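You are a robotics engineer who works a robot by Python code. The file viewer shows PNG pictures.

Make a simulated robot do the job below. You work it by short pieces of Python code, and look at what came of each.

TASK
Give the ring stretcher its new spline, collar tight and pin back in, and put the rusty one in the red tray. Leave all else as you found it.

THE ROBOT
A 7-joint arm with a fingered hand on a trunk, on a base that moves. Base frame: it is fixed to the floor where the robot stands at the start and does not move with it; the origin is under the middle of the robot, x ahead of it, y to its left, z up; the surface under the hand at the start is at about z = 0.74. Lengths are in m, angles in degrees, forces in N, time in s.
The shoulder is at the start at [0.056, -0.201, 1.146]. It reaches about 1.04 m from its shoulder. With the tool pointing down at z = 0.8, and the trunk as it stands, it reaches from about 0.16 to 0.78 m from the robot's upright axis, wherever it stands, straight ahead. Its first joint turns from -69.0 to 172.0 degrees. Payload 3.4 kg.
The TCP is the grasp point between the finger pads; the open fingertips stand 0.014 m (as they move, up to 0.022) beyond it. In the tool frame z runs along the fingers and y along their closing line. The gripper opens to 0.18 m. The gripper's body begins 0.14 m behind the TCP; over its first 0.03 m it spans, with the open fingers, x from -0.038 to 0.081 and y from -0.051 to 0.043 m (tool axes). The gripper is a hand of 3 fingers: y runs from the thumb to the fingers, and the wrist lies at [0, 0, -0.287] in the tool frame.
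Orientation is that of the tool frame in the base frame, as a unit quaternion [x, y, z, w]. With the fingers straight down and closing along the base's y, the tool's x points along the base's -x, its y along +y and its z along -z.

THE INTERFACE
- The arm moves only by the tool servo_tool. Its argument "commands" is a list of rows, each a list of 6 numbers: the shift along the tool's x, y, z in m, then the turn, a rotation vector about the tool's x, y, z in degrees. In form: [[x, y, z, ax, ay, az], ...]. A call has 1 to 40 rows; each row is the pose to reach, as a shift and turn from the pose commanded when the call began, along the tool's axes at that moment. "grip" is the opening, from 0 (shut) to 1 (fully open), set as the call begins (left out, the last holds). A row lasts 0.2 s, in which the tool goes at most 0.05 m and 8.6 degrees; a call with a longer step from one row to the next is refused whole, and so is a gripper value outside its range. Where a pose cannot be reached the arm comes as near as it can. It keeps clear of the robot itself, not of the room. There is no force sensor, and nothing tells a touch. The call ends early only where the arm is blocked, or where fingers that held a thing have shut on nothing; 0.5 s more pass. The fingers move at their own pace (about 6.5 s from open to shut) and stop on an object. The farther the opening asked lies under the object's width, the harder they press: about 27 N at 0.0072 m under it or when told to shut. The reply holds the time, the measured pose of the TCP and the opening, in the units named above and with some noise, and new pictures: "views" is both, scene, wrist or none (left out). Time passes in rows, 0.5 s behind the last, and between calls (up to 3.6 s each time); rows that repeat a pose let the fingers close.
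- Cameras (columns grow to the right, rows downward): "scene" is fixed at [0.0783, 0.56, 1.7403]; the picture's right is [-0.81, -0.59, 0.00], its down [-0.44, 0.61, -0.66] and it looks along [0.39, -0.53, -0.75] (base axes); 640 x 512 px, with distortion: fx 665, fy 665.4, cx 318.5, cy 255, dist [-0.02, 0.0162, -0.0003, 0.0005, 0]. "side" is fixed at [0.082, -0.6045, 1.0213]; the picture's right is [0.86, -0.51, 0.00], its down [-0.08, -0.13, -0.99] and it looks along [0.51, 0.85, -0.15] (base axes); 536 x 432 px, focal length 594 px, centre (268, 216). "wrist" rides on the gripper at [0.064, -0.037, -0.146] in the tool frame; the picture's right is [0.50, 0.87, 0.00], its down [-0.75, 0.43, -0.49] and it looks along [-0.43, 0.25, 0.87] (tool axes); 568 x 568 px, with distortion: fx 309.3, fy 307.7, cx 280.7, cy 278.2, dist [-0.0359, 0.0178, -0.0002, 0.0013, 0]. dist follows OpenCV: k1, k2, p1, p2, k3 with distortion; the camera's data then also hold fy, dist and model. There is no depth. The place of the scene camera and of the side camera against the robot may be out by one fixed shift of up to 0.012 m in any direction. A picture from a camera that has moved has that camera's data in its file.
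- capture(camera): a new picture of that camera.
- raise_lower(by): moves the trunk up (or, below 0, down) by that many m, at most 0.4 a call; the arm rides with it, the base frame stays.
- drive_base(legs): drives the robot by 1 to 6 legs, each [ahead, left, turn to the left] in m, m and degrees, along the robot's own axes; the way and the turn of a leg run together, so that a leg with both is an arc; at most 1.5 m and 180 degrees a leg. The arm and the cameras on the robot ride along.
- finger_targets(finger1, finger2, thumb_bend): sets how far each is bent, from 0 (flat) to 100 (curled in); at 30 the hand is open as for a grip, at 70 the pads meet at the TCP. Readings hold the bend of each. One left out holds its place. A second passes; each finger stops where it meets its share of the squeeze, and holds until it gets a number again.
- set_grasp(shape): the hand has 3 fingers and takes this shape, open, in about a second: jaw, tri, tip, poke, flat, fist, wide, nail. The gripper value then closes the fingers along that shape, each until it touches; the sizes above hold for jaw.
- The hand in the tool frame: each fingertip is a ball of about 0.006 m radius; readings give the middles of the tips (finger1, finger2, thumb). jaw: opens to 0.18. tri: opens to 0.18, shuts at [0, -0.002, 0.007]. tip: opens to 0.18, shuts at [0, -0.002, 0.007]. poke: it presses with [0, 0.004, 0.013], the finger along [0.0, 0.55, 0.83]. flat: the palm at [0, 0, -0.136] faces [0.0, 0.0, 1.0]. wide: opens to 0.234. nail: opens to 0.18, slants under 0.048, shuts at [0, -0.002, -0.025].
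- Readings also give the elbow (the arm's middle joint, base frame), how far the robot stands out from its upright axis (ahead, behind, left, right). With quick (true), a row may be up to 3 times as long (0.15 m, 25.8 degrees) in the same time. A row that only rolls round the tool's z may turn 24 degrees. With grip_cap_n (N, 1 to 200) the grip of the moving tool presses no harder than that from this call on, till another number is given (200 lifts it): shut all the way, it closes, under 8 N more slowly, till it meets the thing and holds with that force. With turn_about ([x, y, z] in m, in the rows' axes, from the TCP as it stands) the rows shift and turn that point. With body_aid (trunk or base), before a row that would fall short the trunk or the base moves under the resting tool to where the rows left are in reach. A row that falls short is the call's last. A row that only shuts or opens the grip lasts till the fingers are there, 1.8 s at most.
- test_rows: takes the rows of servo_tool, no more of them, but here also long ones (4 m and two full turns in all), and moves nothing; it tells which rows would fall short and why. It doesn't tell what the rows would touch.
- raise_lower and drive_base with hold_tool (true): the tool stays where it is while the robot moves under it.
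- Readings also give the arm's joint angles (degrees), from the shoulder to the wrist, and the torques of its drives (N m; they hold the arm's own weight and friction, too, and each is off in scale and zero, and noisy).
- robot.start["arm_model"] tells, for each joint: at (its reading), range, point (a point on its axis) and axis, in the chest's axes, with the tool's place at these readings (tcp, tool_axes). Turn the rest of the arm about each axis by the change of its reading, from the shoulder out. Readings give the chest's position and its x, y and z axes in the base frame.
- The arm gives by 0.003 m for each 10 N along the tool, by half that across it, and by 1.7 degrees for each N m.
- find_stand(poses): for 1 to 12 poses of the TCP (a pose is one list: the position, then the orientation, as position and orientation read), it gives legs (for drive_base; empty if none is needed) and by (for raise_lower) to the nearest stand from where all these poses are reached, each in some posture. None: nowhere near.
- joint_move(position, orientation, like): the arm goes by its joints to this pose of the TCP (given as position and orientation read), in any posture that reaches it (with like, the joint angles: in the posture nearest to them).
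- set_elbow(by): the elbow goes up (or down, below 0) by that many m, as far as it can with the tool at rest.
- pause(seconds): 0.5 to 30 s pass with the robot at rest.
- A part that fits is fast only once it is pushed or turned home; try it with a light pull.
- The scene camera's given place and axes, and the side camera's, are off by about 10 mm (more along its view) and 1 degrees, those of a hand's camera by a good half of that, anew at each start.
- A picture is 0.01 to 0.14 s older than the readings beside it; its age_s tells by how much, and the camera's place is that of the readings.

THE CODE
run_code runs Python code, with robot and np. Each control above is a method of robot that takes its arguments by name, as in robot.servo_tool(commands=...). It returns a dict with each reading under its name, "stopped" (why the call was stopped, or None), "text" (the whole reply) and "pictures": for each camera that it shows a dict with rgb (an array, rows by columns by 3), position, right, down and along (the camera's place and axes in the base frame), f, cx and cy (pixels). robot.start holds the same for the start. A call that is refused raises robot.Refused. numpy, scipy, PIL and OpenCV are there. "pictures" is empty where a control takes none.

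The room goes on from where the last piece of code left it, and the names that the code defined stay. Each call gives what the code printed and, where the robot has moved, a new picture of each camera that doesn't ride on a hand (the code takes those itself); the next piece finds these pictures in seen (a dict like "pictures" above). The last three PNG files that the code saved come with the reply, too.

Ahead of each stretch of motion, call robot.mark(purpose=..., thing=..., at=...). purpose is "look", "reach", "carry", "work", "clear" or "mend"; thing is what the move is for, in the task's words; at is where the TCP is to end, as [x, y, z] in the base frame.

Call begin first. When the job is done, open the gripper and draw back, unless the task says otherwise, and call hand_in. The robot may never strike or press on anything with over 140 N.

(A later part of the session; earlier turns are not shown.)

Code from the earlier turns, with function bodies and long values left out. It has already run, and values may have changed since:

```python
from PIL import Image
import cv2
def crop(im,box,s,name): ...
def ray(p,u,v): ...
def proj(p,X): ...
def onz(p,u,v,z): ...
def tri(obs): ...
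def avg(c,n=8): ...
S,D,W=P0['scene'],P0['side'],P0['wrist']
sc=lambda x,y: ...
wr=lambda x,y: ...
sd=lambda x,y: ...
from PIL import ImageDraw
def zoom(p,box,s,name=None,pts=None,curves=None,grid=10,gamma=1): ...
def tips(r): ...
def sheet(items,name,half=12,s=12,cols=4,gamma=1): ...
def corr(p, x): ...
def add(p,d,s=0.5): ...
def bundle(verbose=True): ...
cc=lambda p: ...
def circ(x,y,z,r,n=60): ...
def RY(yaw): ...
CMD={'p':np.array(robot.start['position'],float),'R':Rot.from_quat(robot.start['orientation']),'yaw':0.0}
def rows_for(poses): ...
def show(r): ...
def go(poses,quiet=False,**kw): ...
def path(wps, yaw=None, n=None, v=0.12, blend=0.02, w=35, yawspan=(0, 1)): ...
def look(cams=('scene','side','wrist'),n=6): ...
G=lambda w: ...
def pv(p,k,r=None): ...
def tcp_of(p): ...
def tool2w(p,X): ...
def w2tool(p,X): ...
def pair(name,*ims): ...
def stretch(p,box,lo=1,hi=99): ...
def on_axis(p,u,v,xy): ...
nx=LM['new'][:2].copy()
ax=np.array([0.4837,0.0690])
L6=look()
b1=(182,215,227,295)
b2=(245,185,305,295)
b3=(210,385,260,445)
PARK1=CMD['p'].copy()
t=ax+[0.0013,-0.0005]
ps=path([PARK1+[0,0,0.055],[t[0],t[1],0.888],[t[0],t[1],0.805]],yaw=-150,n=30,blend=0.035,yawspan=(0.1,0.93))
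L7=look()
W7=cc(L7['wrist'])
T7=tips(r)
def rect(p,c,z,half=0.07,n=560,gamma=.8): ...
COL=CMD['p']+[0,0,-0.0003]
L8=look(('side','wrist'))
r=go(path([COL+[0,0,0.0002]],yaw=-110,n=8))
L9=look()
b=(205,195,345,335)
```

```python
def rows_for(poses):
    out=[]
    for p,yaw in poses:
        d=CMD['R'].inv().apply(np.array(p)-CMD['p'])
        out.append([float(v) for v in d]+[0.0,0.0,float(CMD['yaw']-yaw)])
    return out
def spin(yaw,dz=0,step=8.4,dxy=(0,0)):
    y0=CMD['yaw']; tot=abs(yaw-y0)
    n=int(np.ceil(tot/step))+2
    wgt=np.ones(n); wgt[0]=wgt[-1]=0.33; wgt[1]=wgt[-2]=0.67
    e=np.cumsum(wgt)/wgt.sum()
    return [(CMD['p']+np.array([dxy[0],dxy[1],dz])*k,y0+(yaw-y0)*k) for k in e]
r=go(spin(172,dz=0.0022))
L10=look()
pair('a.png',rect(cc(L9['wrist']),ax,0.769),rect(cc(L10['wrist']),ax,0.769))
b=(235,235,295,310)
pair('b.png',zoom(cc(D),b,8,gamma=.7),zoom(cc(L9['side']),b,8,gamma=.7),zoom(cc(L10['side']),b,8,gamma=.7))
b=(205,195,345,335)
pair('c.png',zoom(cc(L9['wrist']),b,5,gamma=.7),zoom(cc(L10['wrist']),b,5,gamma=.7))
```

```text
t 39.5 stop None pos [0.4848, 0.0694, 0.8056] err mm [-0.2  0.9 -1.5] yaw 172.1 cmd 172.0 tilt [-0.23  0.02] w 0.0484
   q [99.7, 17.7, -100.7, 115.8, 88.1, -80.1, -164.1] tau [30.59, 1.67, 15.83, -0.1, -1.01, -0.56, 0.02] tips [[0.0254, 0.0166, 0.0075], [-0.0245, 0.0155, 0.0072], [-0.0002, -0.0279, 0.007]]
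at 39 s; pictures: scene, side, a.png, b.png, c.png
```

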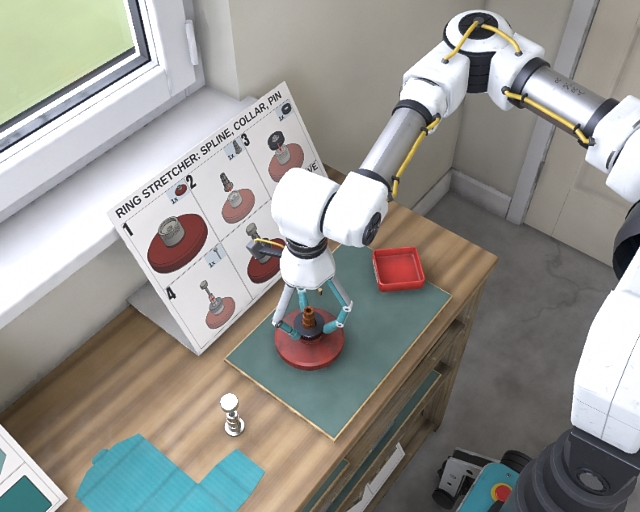

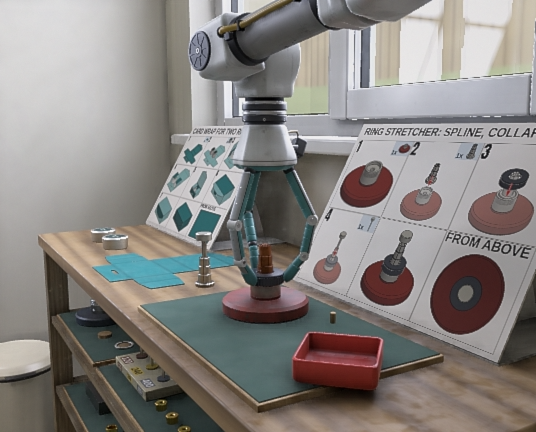

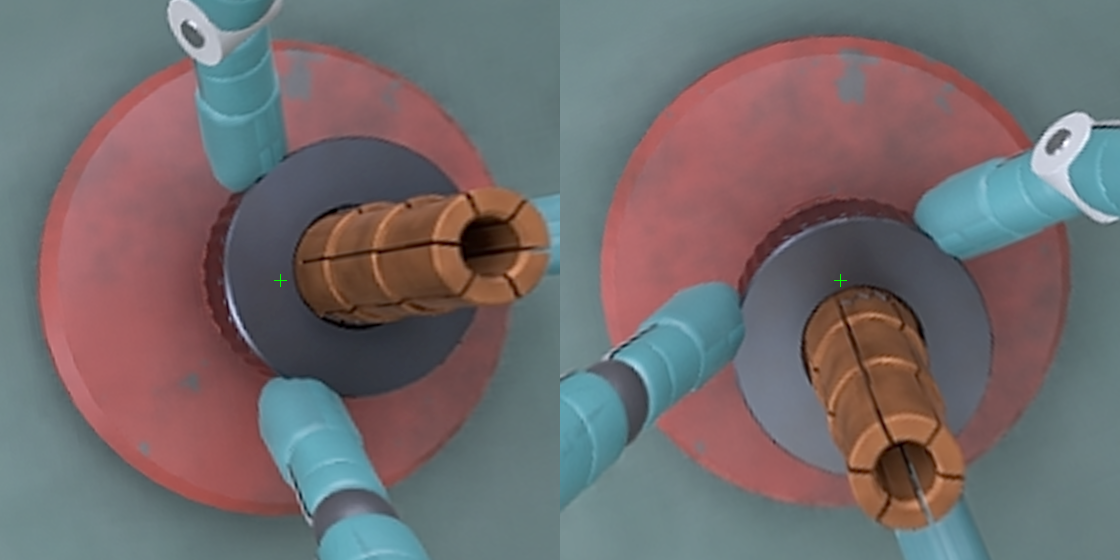

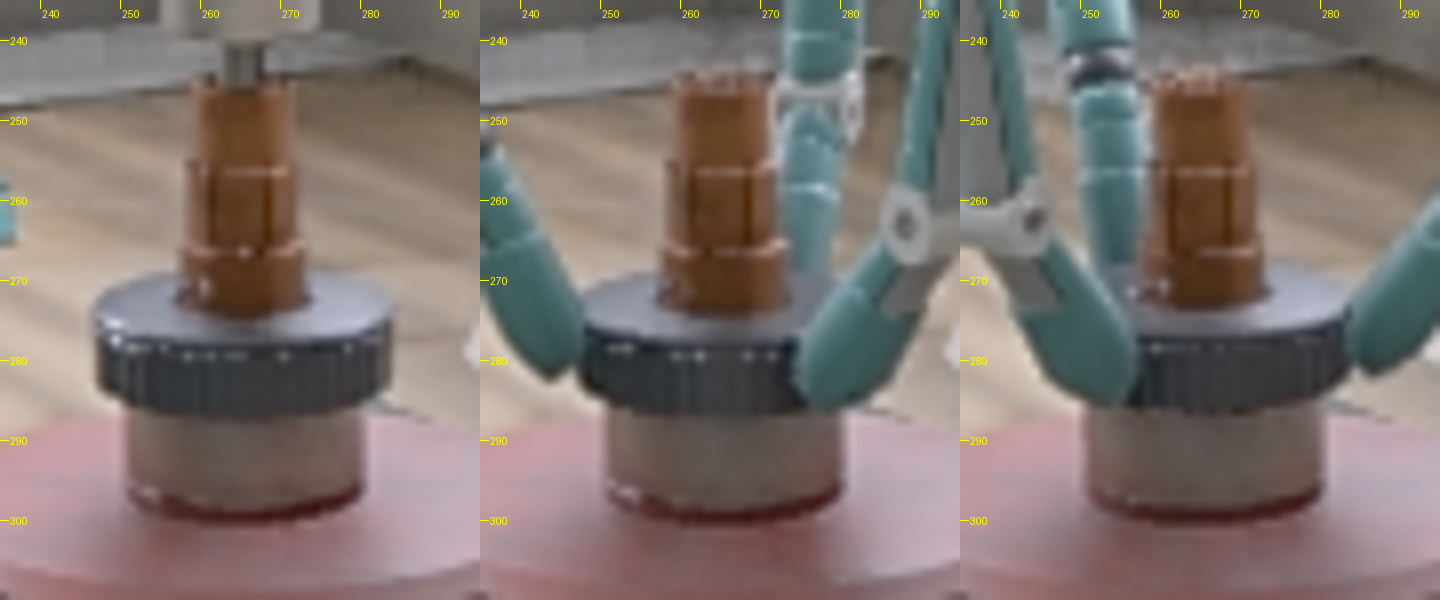

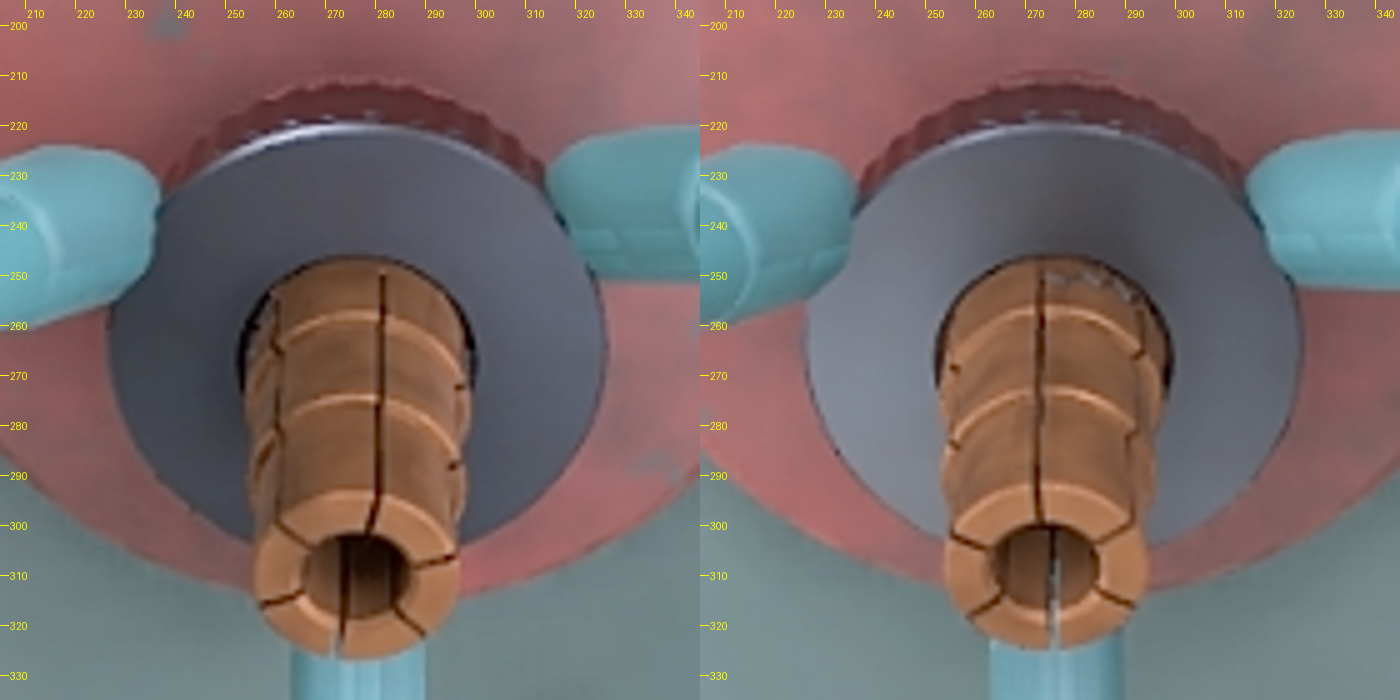

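```python
TURN=322
def rewind(yaw,z,cap=20):
    p=CMD['p'].copy(); p[2]=z
    go([(p,CMD['yaw'])]*2,grip=G(0.064),quiet=True)
    r=go(spin(yaw,step=22),quiet=True)
    r=go([(p,yaw)],grip=0,grip_cap_n=cap)
    return r
p=CMD['p'].copy(); p[2]=0.8058
r=go([(p,CMD['yaw'])]*2,grip=G(0.064))
assert r['grip_width']>0.058
r=go(spin(-156,step=22))
r=go([(p,-156)],grip=0,grip_cap_n=20)
r=go(spin(172,dz=0.0020,step=8.55)[0:40] if len(spin(172,step=8.55))<=40 else spin(166,dz=0.002,step=8.5))
TURN+=CMD['yaw']+156; print(TURN)
L11=look()
b=(235,235,295,310)
pair('b.png',zoom(cc(D),b,8,gamma=.7),zoom(cc(L10['side']),b,8,gamma=.7),zoom(cc(L11['side']),b,8,gamma=.7))
b=(205,195,345,335)
pair('c.png',rect(cc(L11['wrist']),ax,0.769),zoom(cc(L11['wrist']),b,4,gamma=.7))
```

```text
t 41.0 stop None pos [0.4839, 0.0696, 0.809] err mm [-1.1  1.1  3.2] yaw 172.0 cmd 172.0 tilt [-0.22  0.13] w 0.0636
   q [99.7, 17.8, -100.6, 115.8, 88.2, -80.1, -164.1] tau [26.16, -0.28, 11.75, 0.23, -0.83, 0.07, 0.07] tips [[0.0332, 0.0184, 0.0071], [-0.0328, 0.0197, 0.0072], [-0.0005, -0.0376, 0.0069]]
t 45.1 stop None pos [0.4849, 0.0711, 0.8076] err mm [-0.1  2.6  1.8] yaw -156.2 cmd -156.0 tilt [-0.05  0.22] w 0.0636
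   q [95.0, 18.4, -96.1, 115.9, 85.4, -84.8, 163.9] tau [27.44, 0.18, 12.39, 0.72, -0.74, -0.08, 0.15] tips [[0.0332, 0.0184, 0.0071], [-0.0328, 0.0197, 0.0072], [-0.0005, -0.0376, 0.0069]]
t 46.3 stop None pos [0.4853, 0.0714, 0.8073] err mm [0.3 2.9 1.5] yaw -156.1 cmd -156 tilt [-0.05  0.22] w 0.0485
   q [95.0, 18.3, -96.1, 115.8, 85.4, -84.7, 163.9] tau [26.78, 0.09, 12.42, 1.21, -0.76, -0.26, 0.15] tips [[0.0251, 0.0146, 0.0071], [-0.0249, 0.0156, 0.0068], [0.0, -0.0292, 0.0072]]
t 54.8 stop None pos [0.4852, 0.0692, 0.8081] err mm [0.2 0.7 0.3] yaw 165.9 cmd 166.0 tilt [-0.09  0.24] w 0.048
   q [99.8, 18.0, -100.3, 116.1, 88.2, -80.3, -157.8] tau [26.64, 0.67, 13.35, 1.45, -0.55, -0.09, -0.01] tips [[0.0248, 0.0135, 0.0075], [-0.0258, 0.0137, 0.0065], [-0.0002, -0.0305, 0.007]]
644.0
at 55 s; pictures: scene, side, b.png, c.png
```

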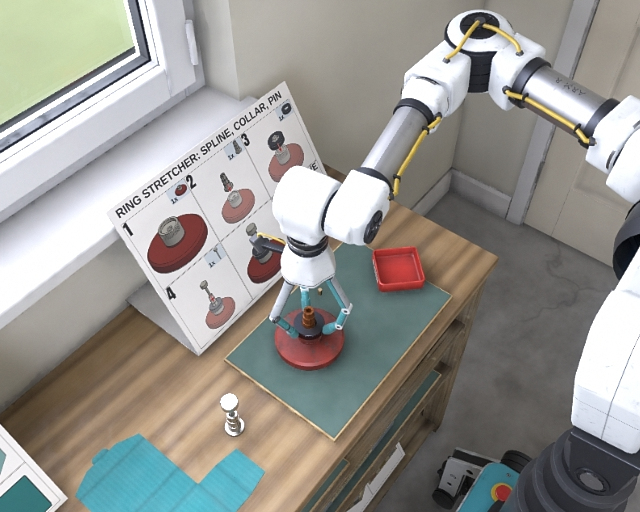

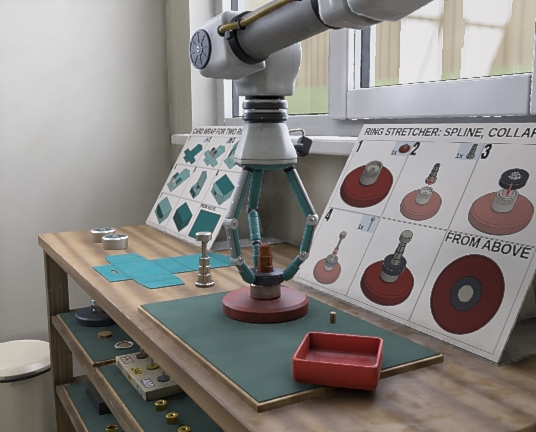

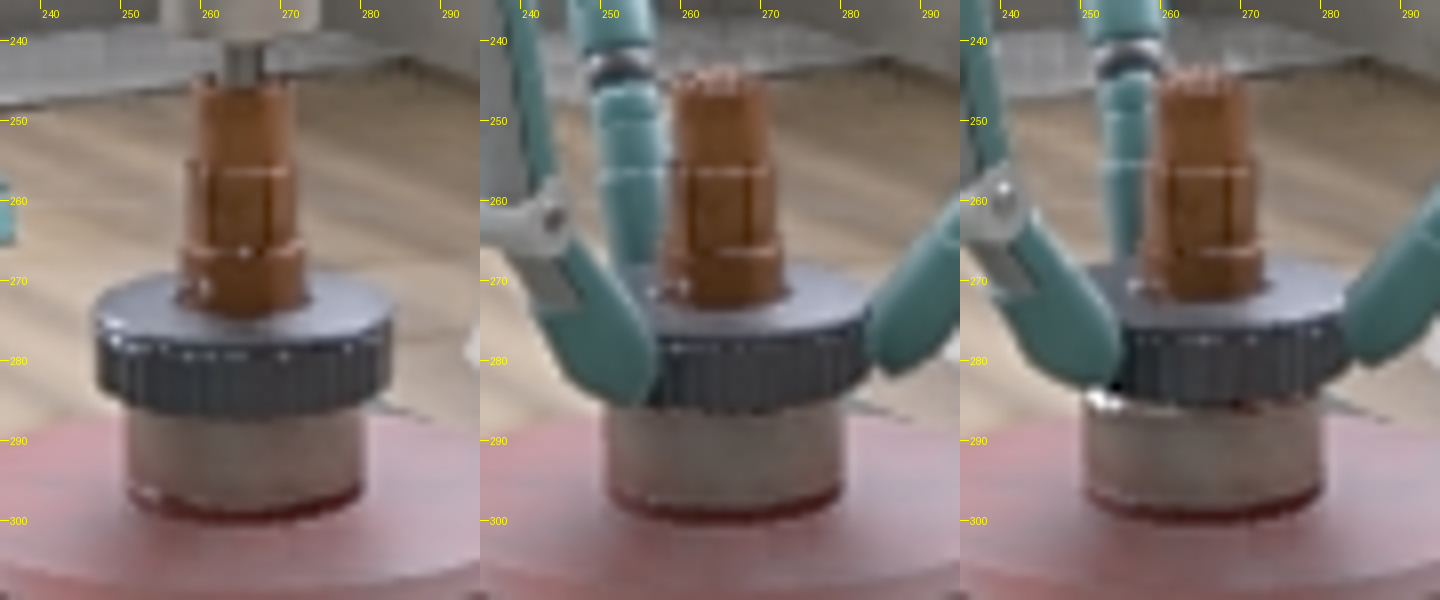

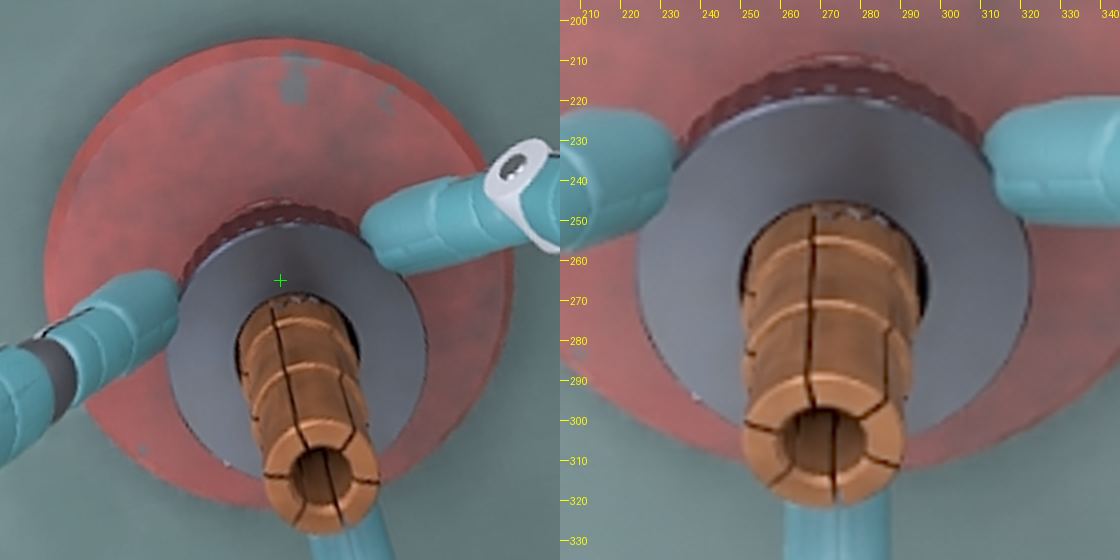

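```python
r=go(path([CMD['p']+[0,0,0.002]],n=2))
L12=look(('side','wrist'))
b=(235,235,295,310)
pair('b.png',zoom(cc(L11['side']),b,8,gamma=.7),zoom(cc(L12['side']),b,8,gamma=.7))
```

```text
t 55.4 stop None pos [0.4851, 0.0691, 0.8081] err mm [ 0.1  0.6 -1.7] yaw 165.7 cmd 166.0 tilt [-0.09  0.24] w 0.048
   q [99.8, 18.0, -100.3, 116.1, 88.2, -80.3, -157.8] tau [28.58, -0.23, 13.9, 1.44, -0.44, -0.23, 0.08] tips [[0.0248, 0.0135, 0.0075], [-0.0258, 0.0137, 0.0065], [-0.0002, -0.0305, 0.007]]
at 55 s; pictures: scene, side, b.png
```

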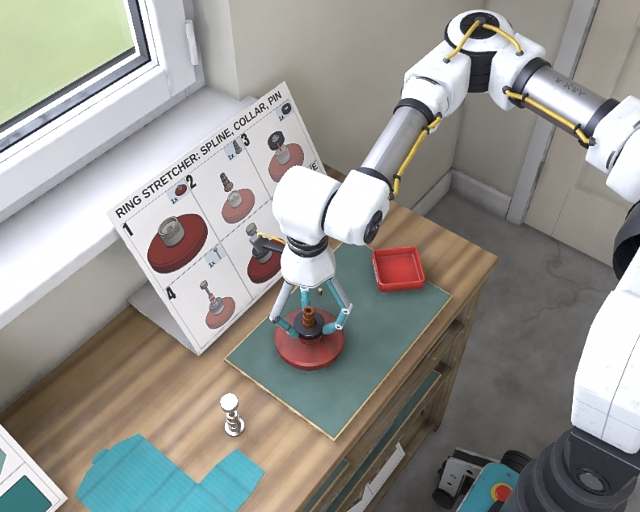

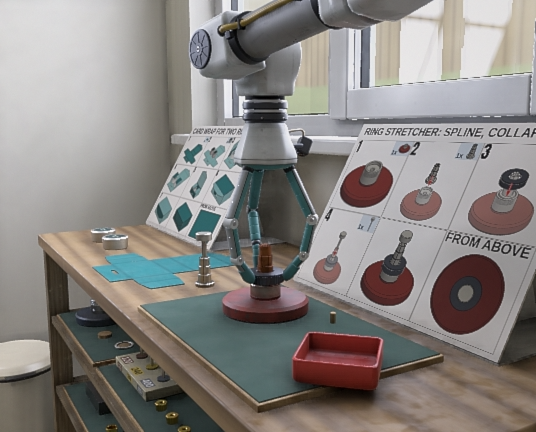

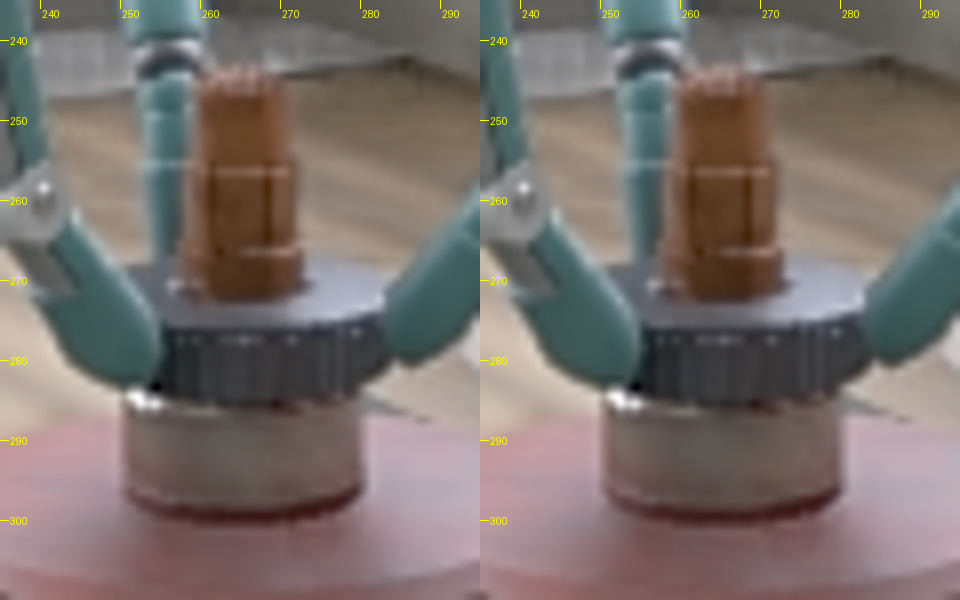

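```python
def stroke(yaw,dz0,dz1,step=16):
    y0=CMD['yaw']; s=np.sign(yaw-y0); p=CMD['p'].copy(); Z=np.array([0,0,1.])
    ps=[(p+Z*dz0/2,y0+s*3),(p+Z*dz0,y0+s*11)]
    n=int(np.ceil((abs(yaw-y0)-22)/step))
    for k in range(1,n+1): ps.append((p+Z*dz0,y0+s*11+(yaw-y0-s*22)*k/n))
    ps+=[(p+Z*(dz0+dz1/2),yaw-s*3),(p+Z*(dz0+dz1),yaw)]
    return ps
def regrip(p,yaw,cap=20):
    r=go([(p,CMD['yaw'])]*2,grip=G(0.064),quiet=True)
    assert r['grip_width']>0.058
    r=go(spin(yaw,step=22),quiet=True); assert not r['stopped']
    return go([(p,yaw)],grip=0,grip_cap_n=cap)
regrip(np.array([0.4849,0.0678,0.8063]),-156)
r=go(stroke(172,0.0014,0.0014)); TURN+=328; print(TURN)
L13=look()
b=(235,235,295,310)
pair('b.png',zoom(cc(L12['side']),b,8,gamma=.7),zoom(cc(L13['side']),b,8,gamma=.7),rect(cc(L13['wrist']),ax,0.769))
```

```text
t 62.0 stop None pos [0.4847, 0.0692, 0.806] err mm [-0.2  1.4 -0.3] yaw -155.8 cmd -156 tilt [-0.16  0.2 ] w 0.0489
   q [95.2, 18.5, -96.0, 116.1, 85.6, -84.9, 163.7] tau [27.93, 0.53, 12.13, 0.84, -0.88, -0.51, 0.18] tips [[0.0262, 0.015, 0.0067], [-0.0238, 0.0138, 0.0071], [0.0001, -0.0291, 0.0052]]
t 67.3 stop None pos [0.4841, 0.0705, 0.8077] err mm [-0.8  2.7 -1.4] yaw 172.0 cmd 172 tilt [-0.23  0.02] w 0.0489
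   q [99.3, 17.9, -100.1, 115.9, 88.0, -80.5, -164.0] tau [30.02, 1.81, 14.87, -0.67, -1.66, -0.44, 0.05] tips [[0.0262, 0.015, 0.0067], [-0.0238, 0.0138, 0.0071], [0.0001, -0.0291, 0.0052]]
972.0
at 67 s; pictures: scene, side, b.png
```

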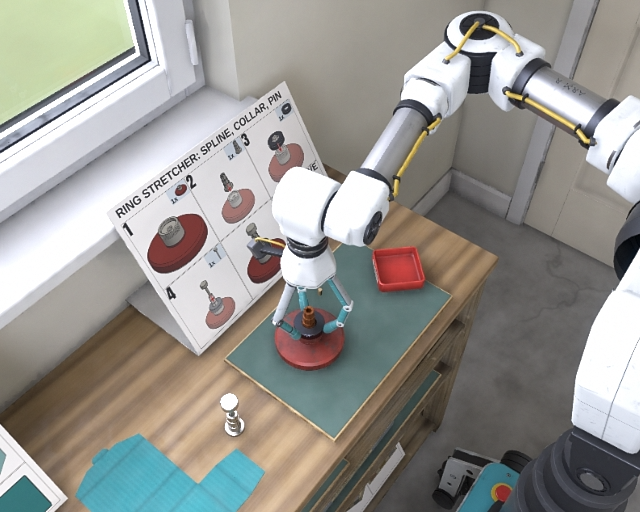

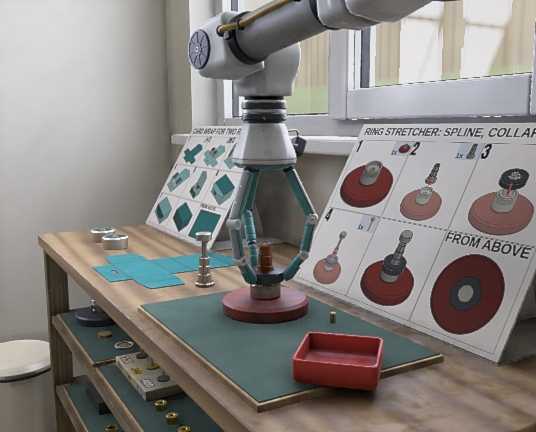

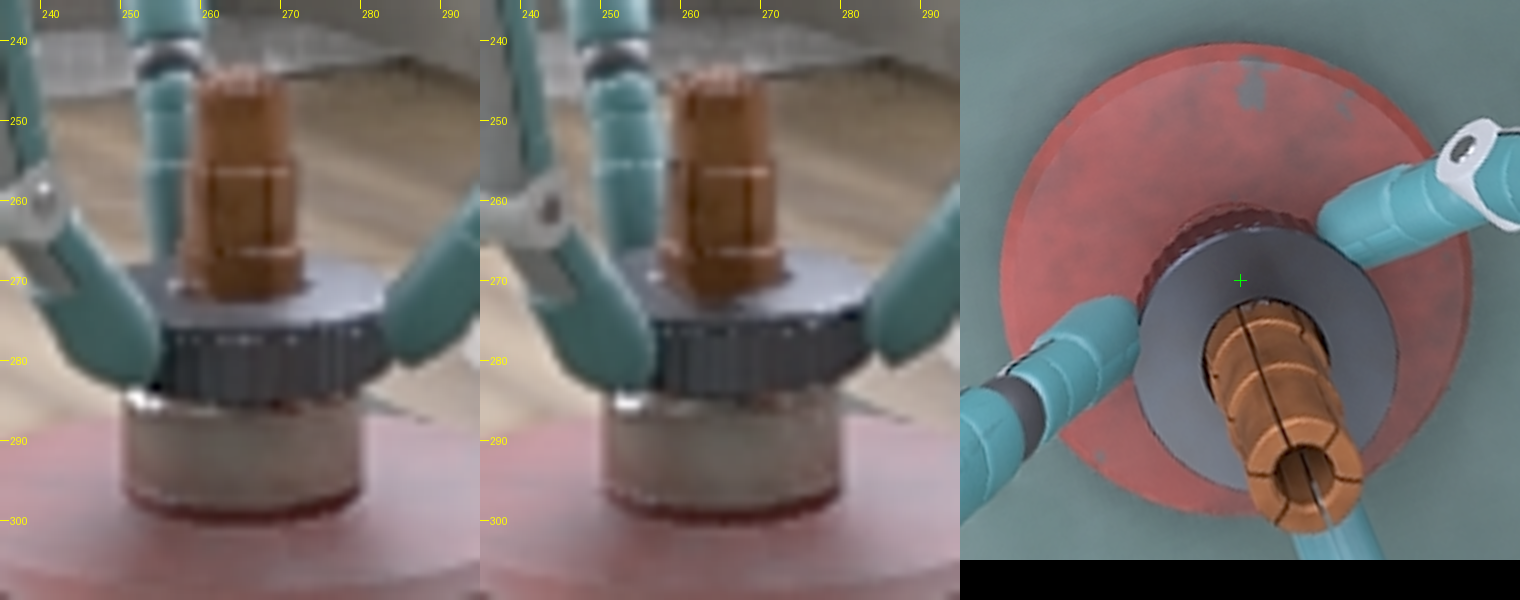

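```python
regrip(np.array([0.4849,0.0687,0.8080]),-156)
r=go(stroke(172,0.0012,0.0012)); TURN+=328; print(TURN)
L14=look()
b=(235,235,295,310)
pair('b.png',zoom(cc(L13['side']),b,8,gamma=.7),zoom(cc(L14['side']),b,8,gamma=.7),rect(cc(L14['wrist']),ax,0.769))
```

```text
t 74.0 stop None pos [0.4839, 0.0682, 0.8096] err mm [-1.  -0.5  1.6] yaw -155.8 cmd -156 tilt [-0.11 -0.02] w 0.0486
   q [95.1, 18.3, -95.8, 115.9, 85.6, -85.0, 163.6] tau [27.46, 0.19, 12.55, 0.15, -1.15, -0.27, 0.16] tips [[0.0251, 0.0167, 0.0069], [-0.0249, 0.0156, 0.0061], [-0.0003, -0.0292, 0.0059]]
t 79.5 stop None pos [0.4855, 0.0701, 0.8117] err mm [0.6 1.4 1.3] yaw 172.1 cmd 172 tilt [0.01 0.11] w 0.0482
   q [99.6, 17.8, -99.7, 115.8, 88.4, -81.0, -164.2] tau [28.17, 0.96, 12.91, 0.49, -0.93, 0.02, 0.07] tips [[0.0249, 0.0149, 0.0074], [-0.0246, 0.0152, 0.007], [-0.0003, -0.0292, 0.0059]]
1300.0
at 80 s; pictures: scene, side, b.png
```

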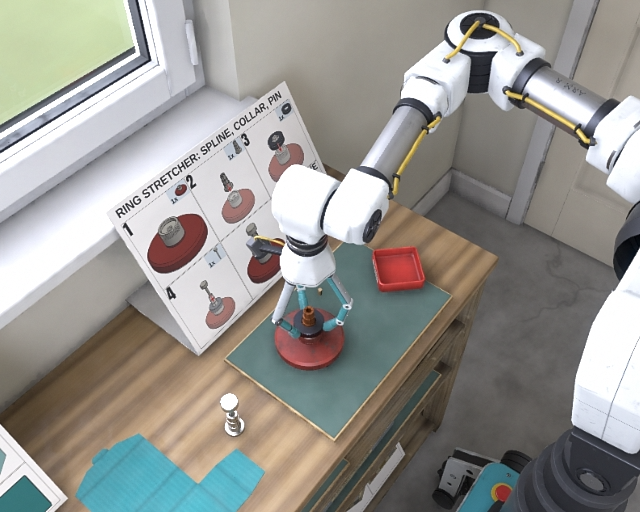

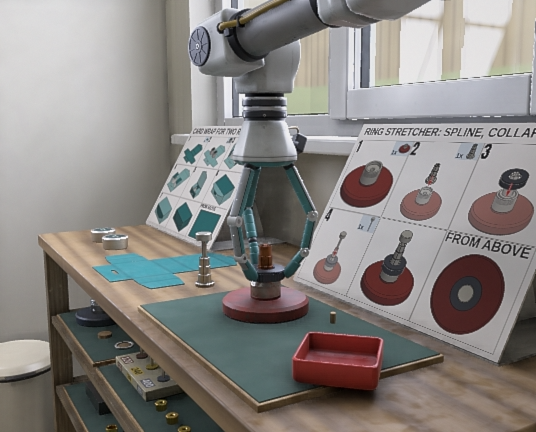

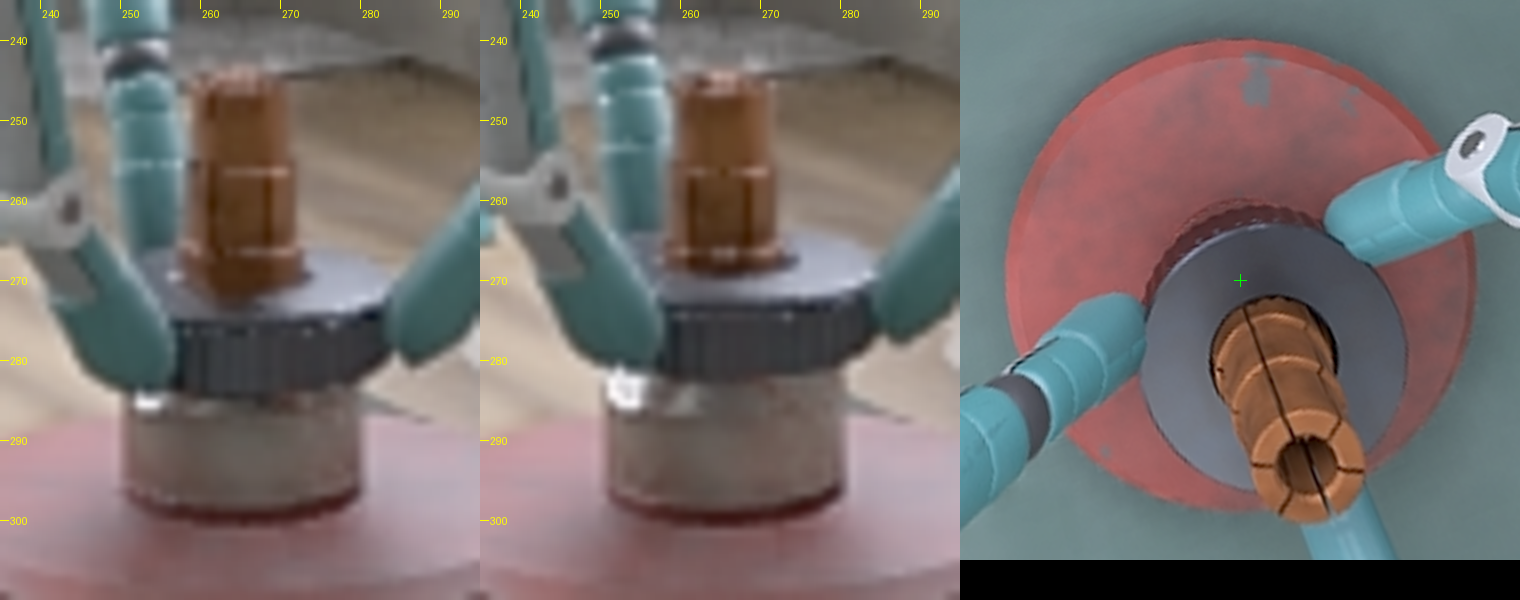

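```python
COL_FREE=CMD['p'].copy()
robot.mark(purpose='carry',thing='collar',at=[0.385,0.03,0.766])
r=go(path([CMD['p']+[-0.0002,0.0003,0.007]],n=4))
L15=look(('side','wrist'))
b=(215,235,315,330)
pair('b.png',zoom(cc(L15['side']),b,7,gamma=.7),zoom(cc(L15['wrist']),(205,195,345,335),4.7,gamma=.7))
zoom(cc(seen['scene']|{'cam':'scene'}),(200,230,460,450),4,'a.png',curves=[circ(0.385,0.02,0.75,0.026),circ(0.385,0.02,0.75,0.05)])
for n,(s_,d_) in dict(t1=(sc(692,78),(383,338)),t2=(sc(862,68),(376,367)),t3=(sc(900,203),(292,359)),t4=(sc(718,220),(308,332))).items():
    print(n,tri([(cc(S),*s_),(cc(D),*d_)]))
```

```text
t 80.7 stop None pos [0.4843, 0.0714, 0.8173] err mm [-0.4  2.4 -0.1] yaw 172.1 cmd 172.0 tilt [0.01 0.11] w 0.048
   q [100.0, 17.8, -99.2, 115.8, 89.0, -81.3, -164.2] tau [27.94, -0.04, 12.76, -0.28, -0.75, -0.15, 0.04] tips [[0.0249, 0.0149, 0.0074], [-0.0246, 0.0152, 0.007], [-0.0003, -0.0292, 0.0059]]
t1 (array([ 0.50258531, -0.15083273,  0.7763958 ]), [0.0006, 0.0006])
t2 (array([ 0.44310829, -0.20606936,  0.77573428]), [0.0004, 0.0004])
t3 (array([ 0.38587249, -0.1472943 ,  0.77602686]), [0.0001, 0.0001])
t4 (array([ 0.4461558 , -0.08932325,  0.77520007]), [0.0005, 0.0005])
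at 81 s; pictures: scene, side, b.png, a.png
```

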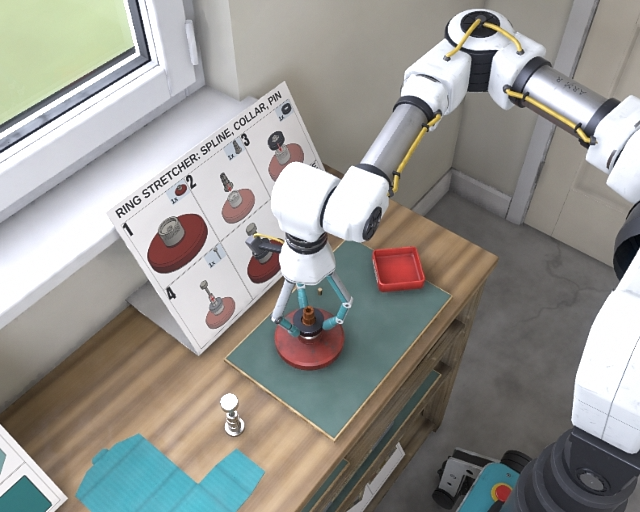

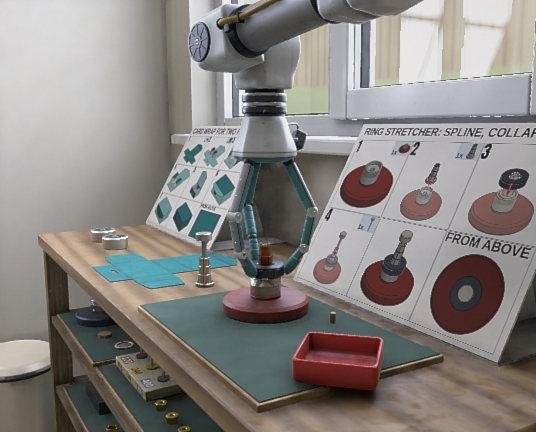

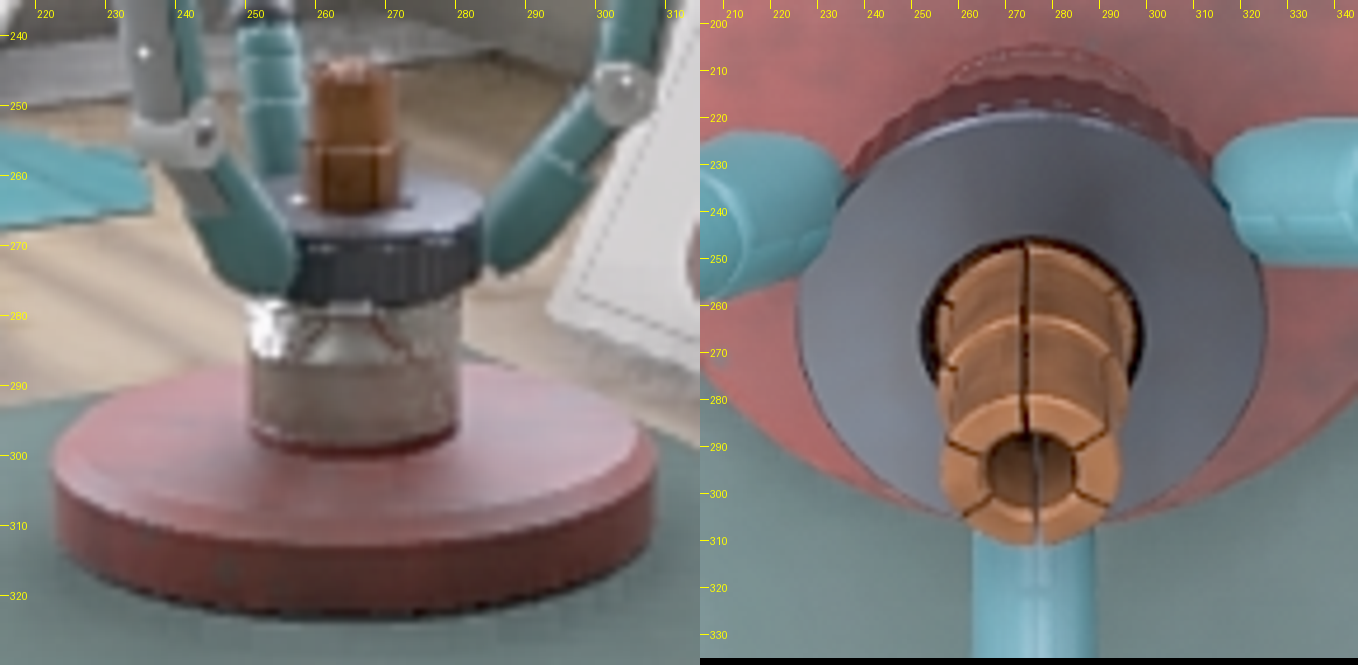

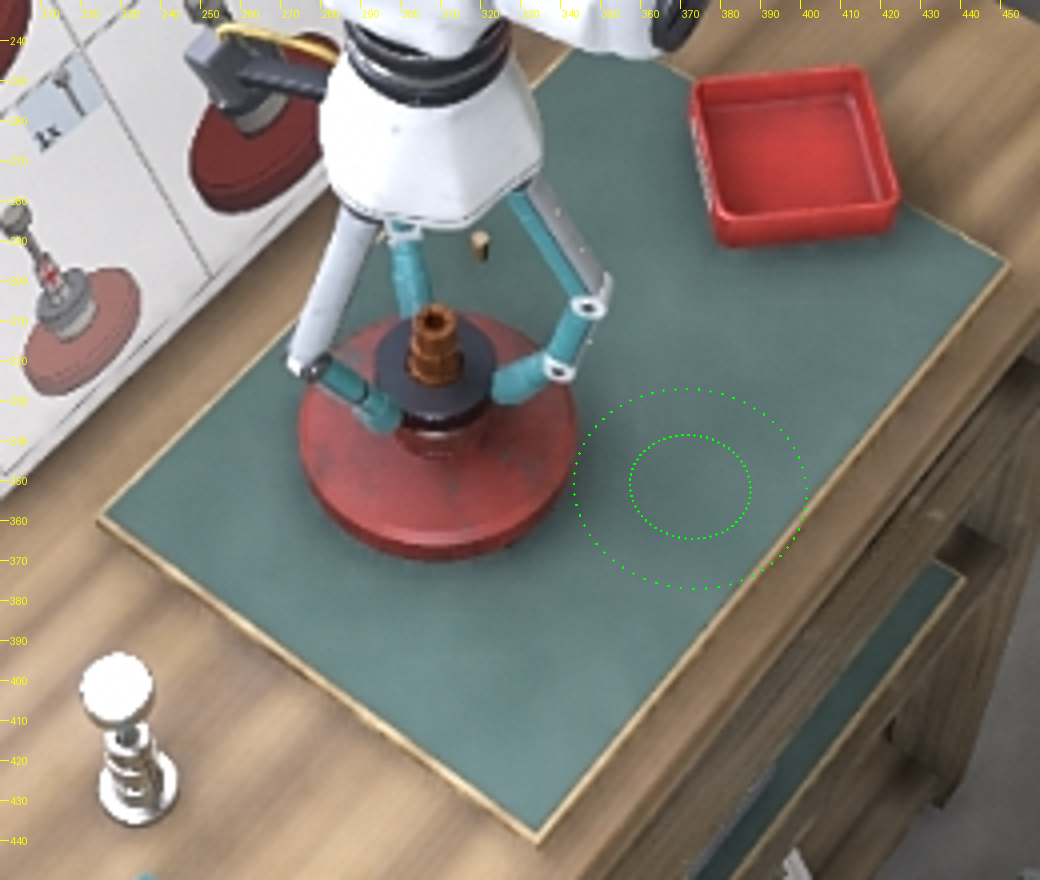

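```python
TRAY=np.array([0.4445,-0.140])
for tgt in [([0.392,0.0,0.765],168),([*TRAY,0.80],168),([*TRAY,0.93],168),([*nx,0.93],168),([*nx,0.785],168),([*ax,0.96],168)]:
    print(robot.test_rows(commands=rows_for([tgt]))['text'][:200])
c=CMD['p']; CP=np.array([0.392,0.0])
r=go(path([[c[0],c[1],0.885],[CP[0],CP[1],0.86],[CP[0],CP[1],0.768]],yaw=168,v=0.10,blend=0.025,yawspan=(0.3,0.9)))
L16=look()
print(tcp_of(L16['wrist'])[0])
b=(170,255,300,355)
zoom(cc(L16['side']),b,8,'a.png',gamma=.7,curves=[circ(*tcp_of(L16['wrist'])[0][:2],0.7505,0.026)])
zoom(cc(L16['wrist']),(100,0,468,368),3,'b.png',gamma=.8)
```

```text
every row is in reach
fingertips at the last pose, as now bent (base frame): [[0.414, -0.019, 0.759], [0.365, -0.008, 0.759], [0.398, 0.03, 0.76]]
every row is in reach
fingertips at the last pose, as now bent (base frame): [[0.466, -0.159, 0.794], [0.417, -0.148, 0.794], [0.45, -0.11, 0.795]]
every row is in reach
fingertips at the last pose, as now bent (base frame): [[0.466, -0.159, 0.924], [0.417, -0.148, 0.924], [0.45, -0.11, 0.925]]
every row is in reach
fingertips at the last pose, as now bent (base frame): [[0.505, 0.248, 0.924], [0.456, 0.258, 0.924], [0.488, 0.296, 0.925]]
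every row is in reach
fingertips at the last pose, as now bent (base frame): [[0.505, 0.248, 0.779], [0.456, 0.258, 0.779], [0.489, 0.296, 0.78]]
every row is in reach
fingertips at the last pose, as now bent (base frame): [[0.505, 0.05, 0.954], [0.456, 0.061, 0.954], [0.489, 0.099, 0.955]]
t 84.8 stop None pos [0.3916, 0.001, 0.7701] err mm [-0.4  1.   2.1] yaw 168.1 cmd 168.0 tilt [-0.01 -0.11] w 0.048
   q [96.2, 28.2, -105.8, 136.1, 77.7, -79.6, -148.9] tau [22.86, 0.04, 10.76, 1.11, -0.92, 0.09, 0.06] tips [[0.0249, 0.0149, 0.0074], [-0.0246, 0.0152, 0.007], [-0.0003, -0.0292, 0.0059]]
[0.39037251 0.00120068 0.76874751]
at 85 s; pictures: scene, side, a.png, b.png
```

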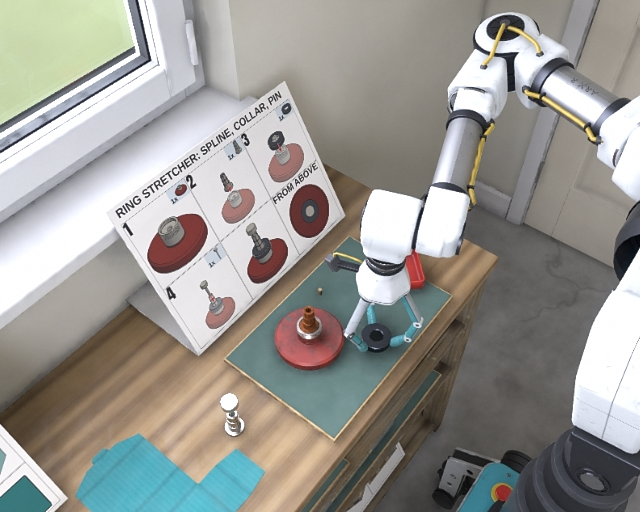

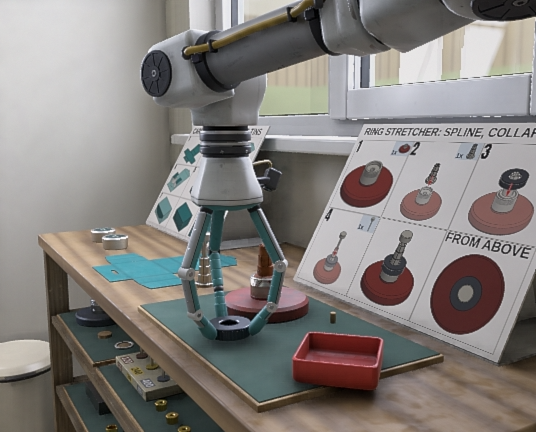

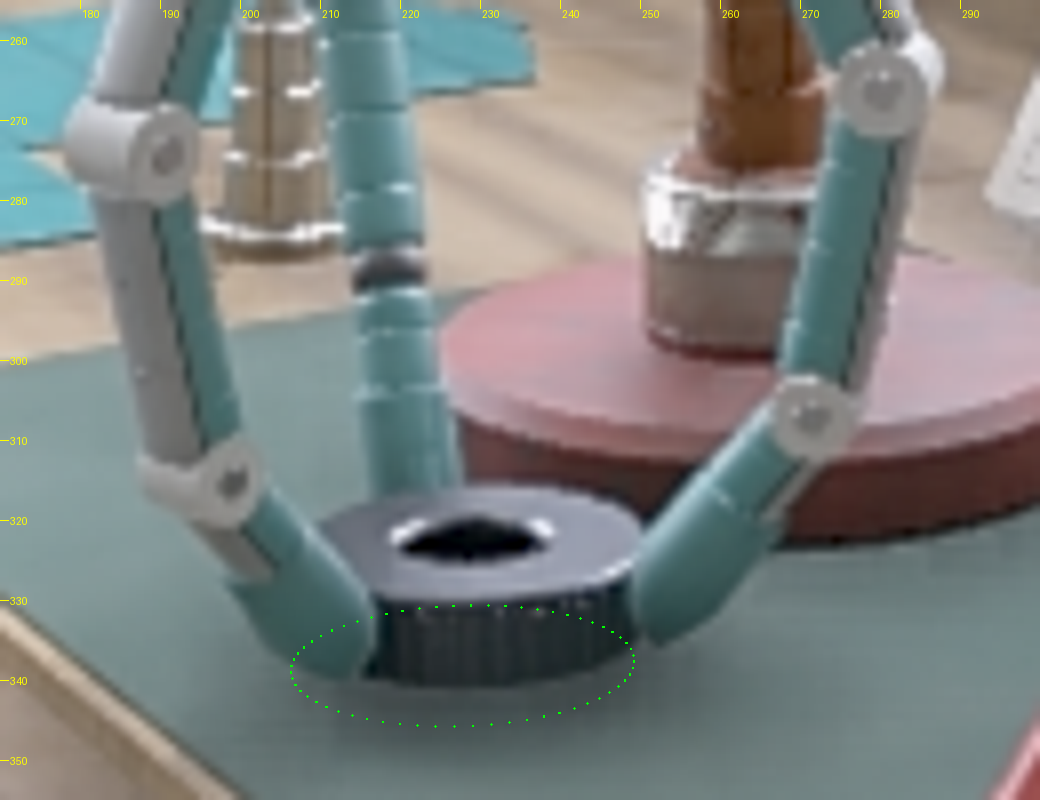

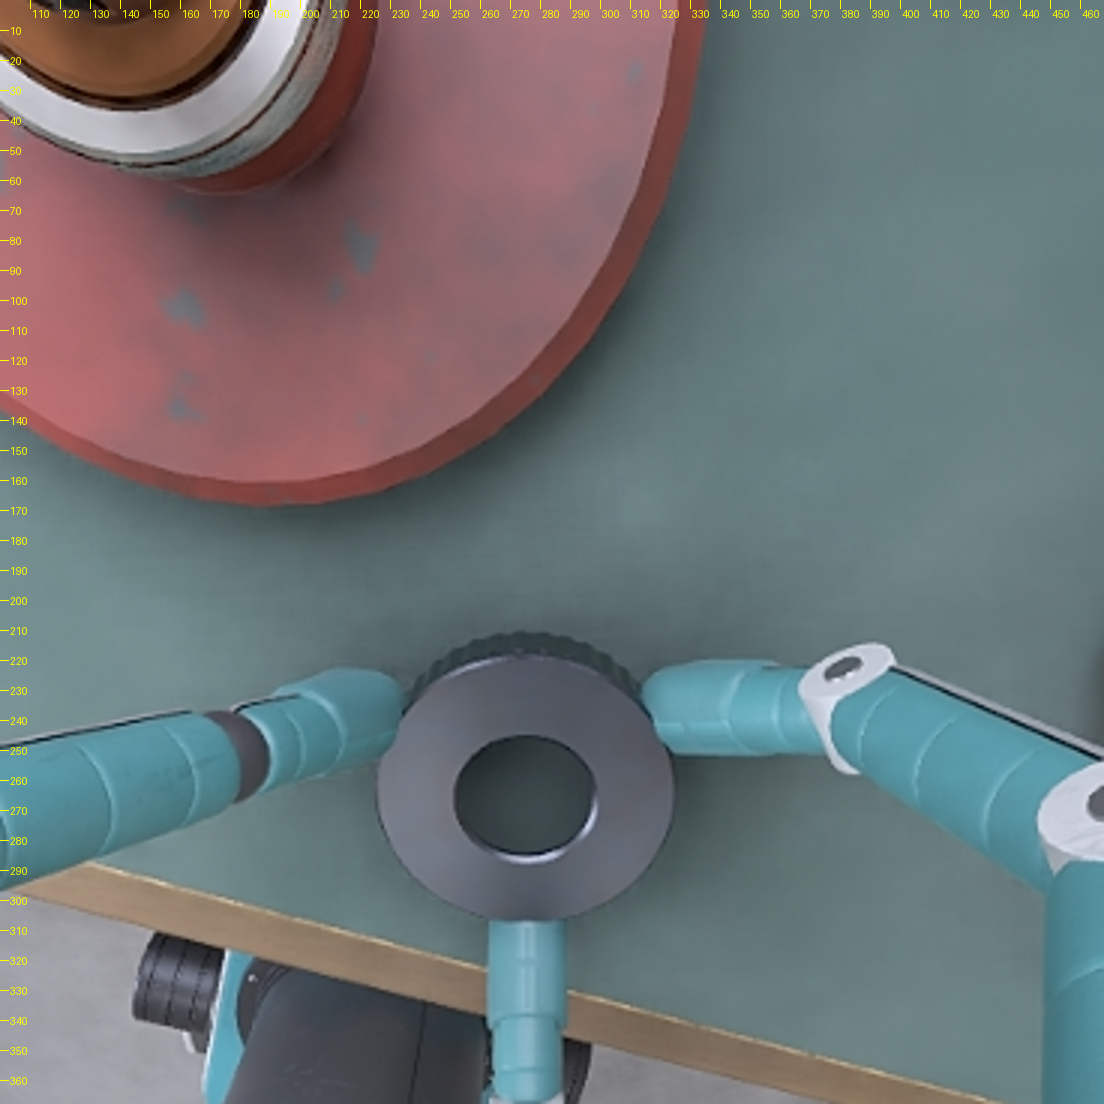

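```python
r=go(path([CMD['p']+[0,0,-0.0053]],n=3))
COLPARK=CMD['p'].copy()
robot.mark(purpose='clear',thing='collar',at=[float(v) for v in COLPARK+[0,0,0.04]])
r=go([(COLPARK,168)],grip=G(0.062),quiet=True)
ps=path([COLPARK+[0,0,0.085],[0.4847,0.069,0.89],[0.4847,0.069,0.8415]],v=0.13,blend=0.035)
r=go(ps[:4],quiet=True)
robot.mark(purpose='reach',thing='rusty spline',at=[float(ax[0]),float(ax[1]),0.843])
print(CMD['p'])
r=go(ps[4:],grip=G(0.036))
L17=look()
W17=cc(L17['wrist'])
pair('a.png',zoom(cc(L17['side']),(200,215,310,355),6,gamma=.7),zoom(W17,(205,175,345,315),6,gamma=.7))
```

```text
t 85.6 stop None pos [0.3917, 0.0013, 0.7651] err mm [-0.3  1.3  2.4] yaw 168.1 cmd 168.0 tilt [0. 0.] w 0.048
   q [95.6, 28.3, -106.3, 135.9, 76.9, -79.4, -148.9] tau [22.81, -0.05, 10.47, 2.05, -0.91, 0.04, 0.16] tips [[0.0249, 0.0149, 0.0074], [-0.0246, 0.0152, 0.007], [-0.0003, -0.0292, 0.0059]]
[0.39338422 0.00103033 0.82721569]
t 90.8 stop None pos [0.4837, 0.0687, 0.8419] err mm [-1.  -0.3  0.4] yaw 168.1 cmd 168.0 tilt [-0.01 -0.11] w 0.0359
   q [102.0, 18.1, -97.3, 116.4, 91.8, -82.9, -160.1] tau [26.26, 0.06, 12.09, -0.15, -0.84, 0.08, 0.22] tips [[0.0207, 0.0116, 0.0074], [-0.0211, 0.0127, 0.0075], [-0.0002, -0.0243, 0.0072]]
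at 91 s; pictures: scene, side, a.png
```

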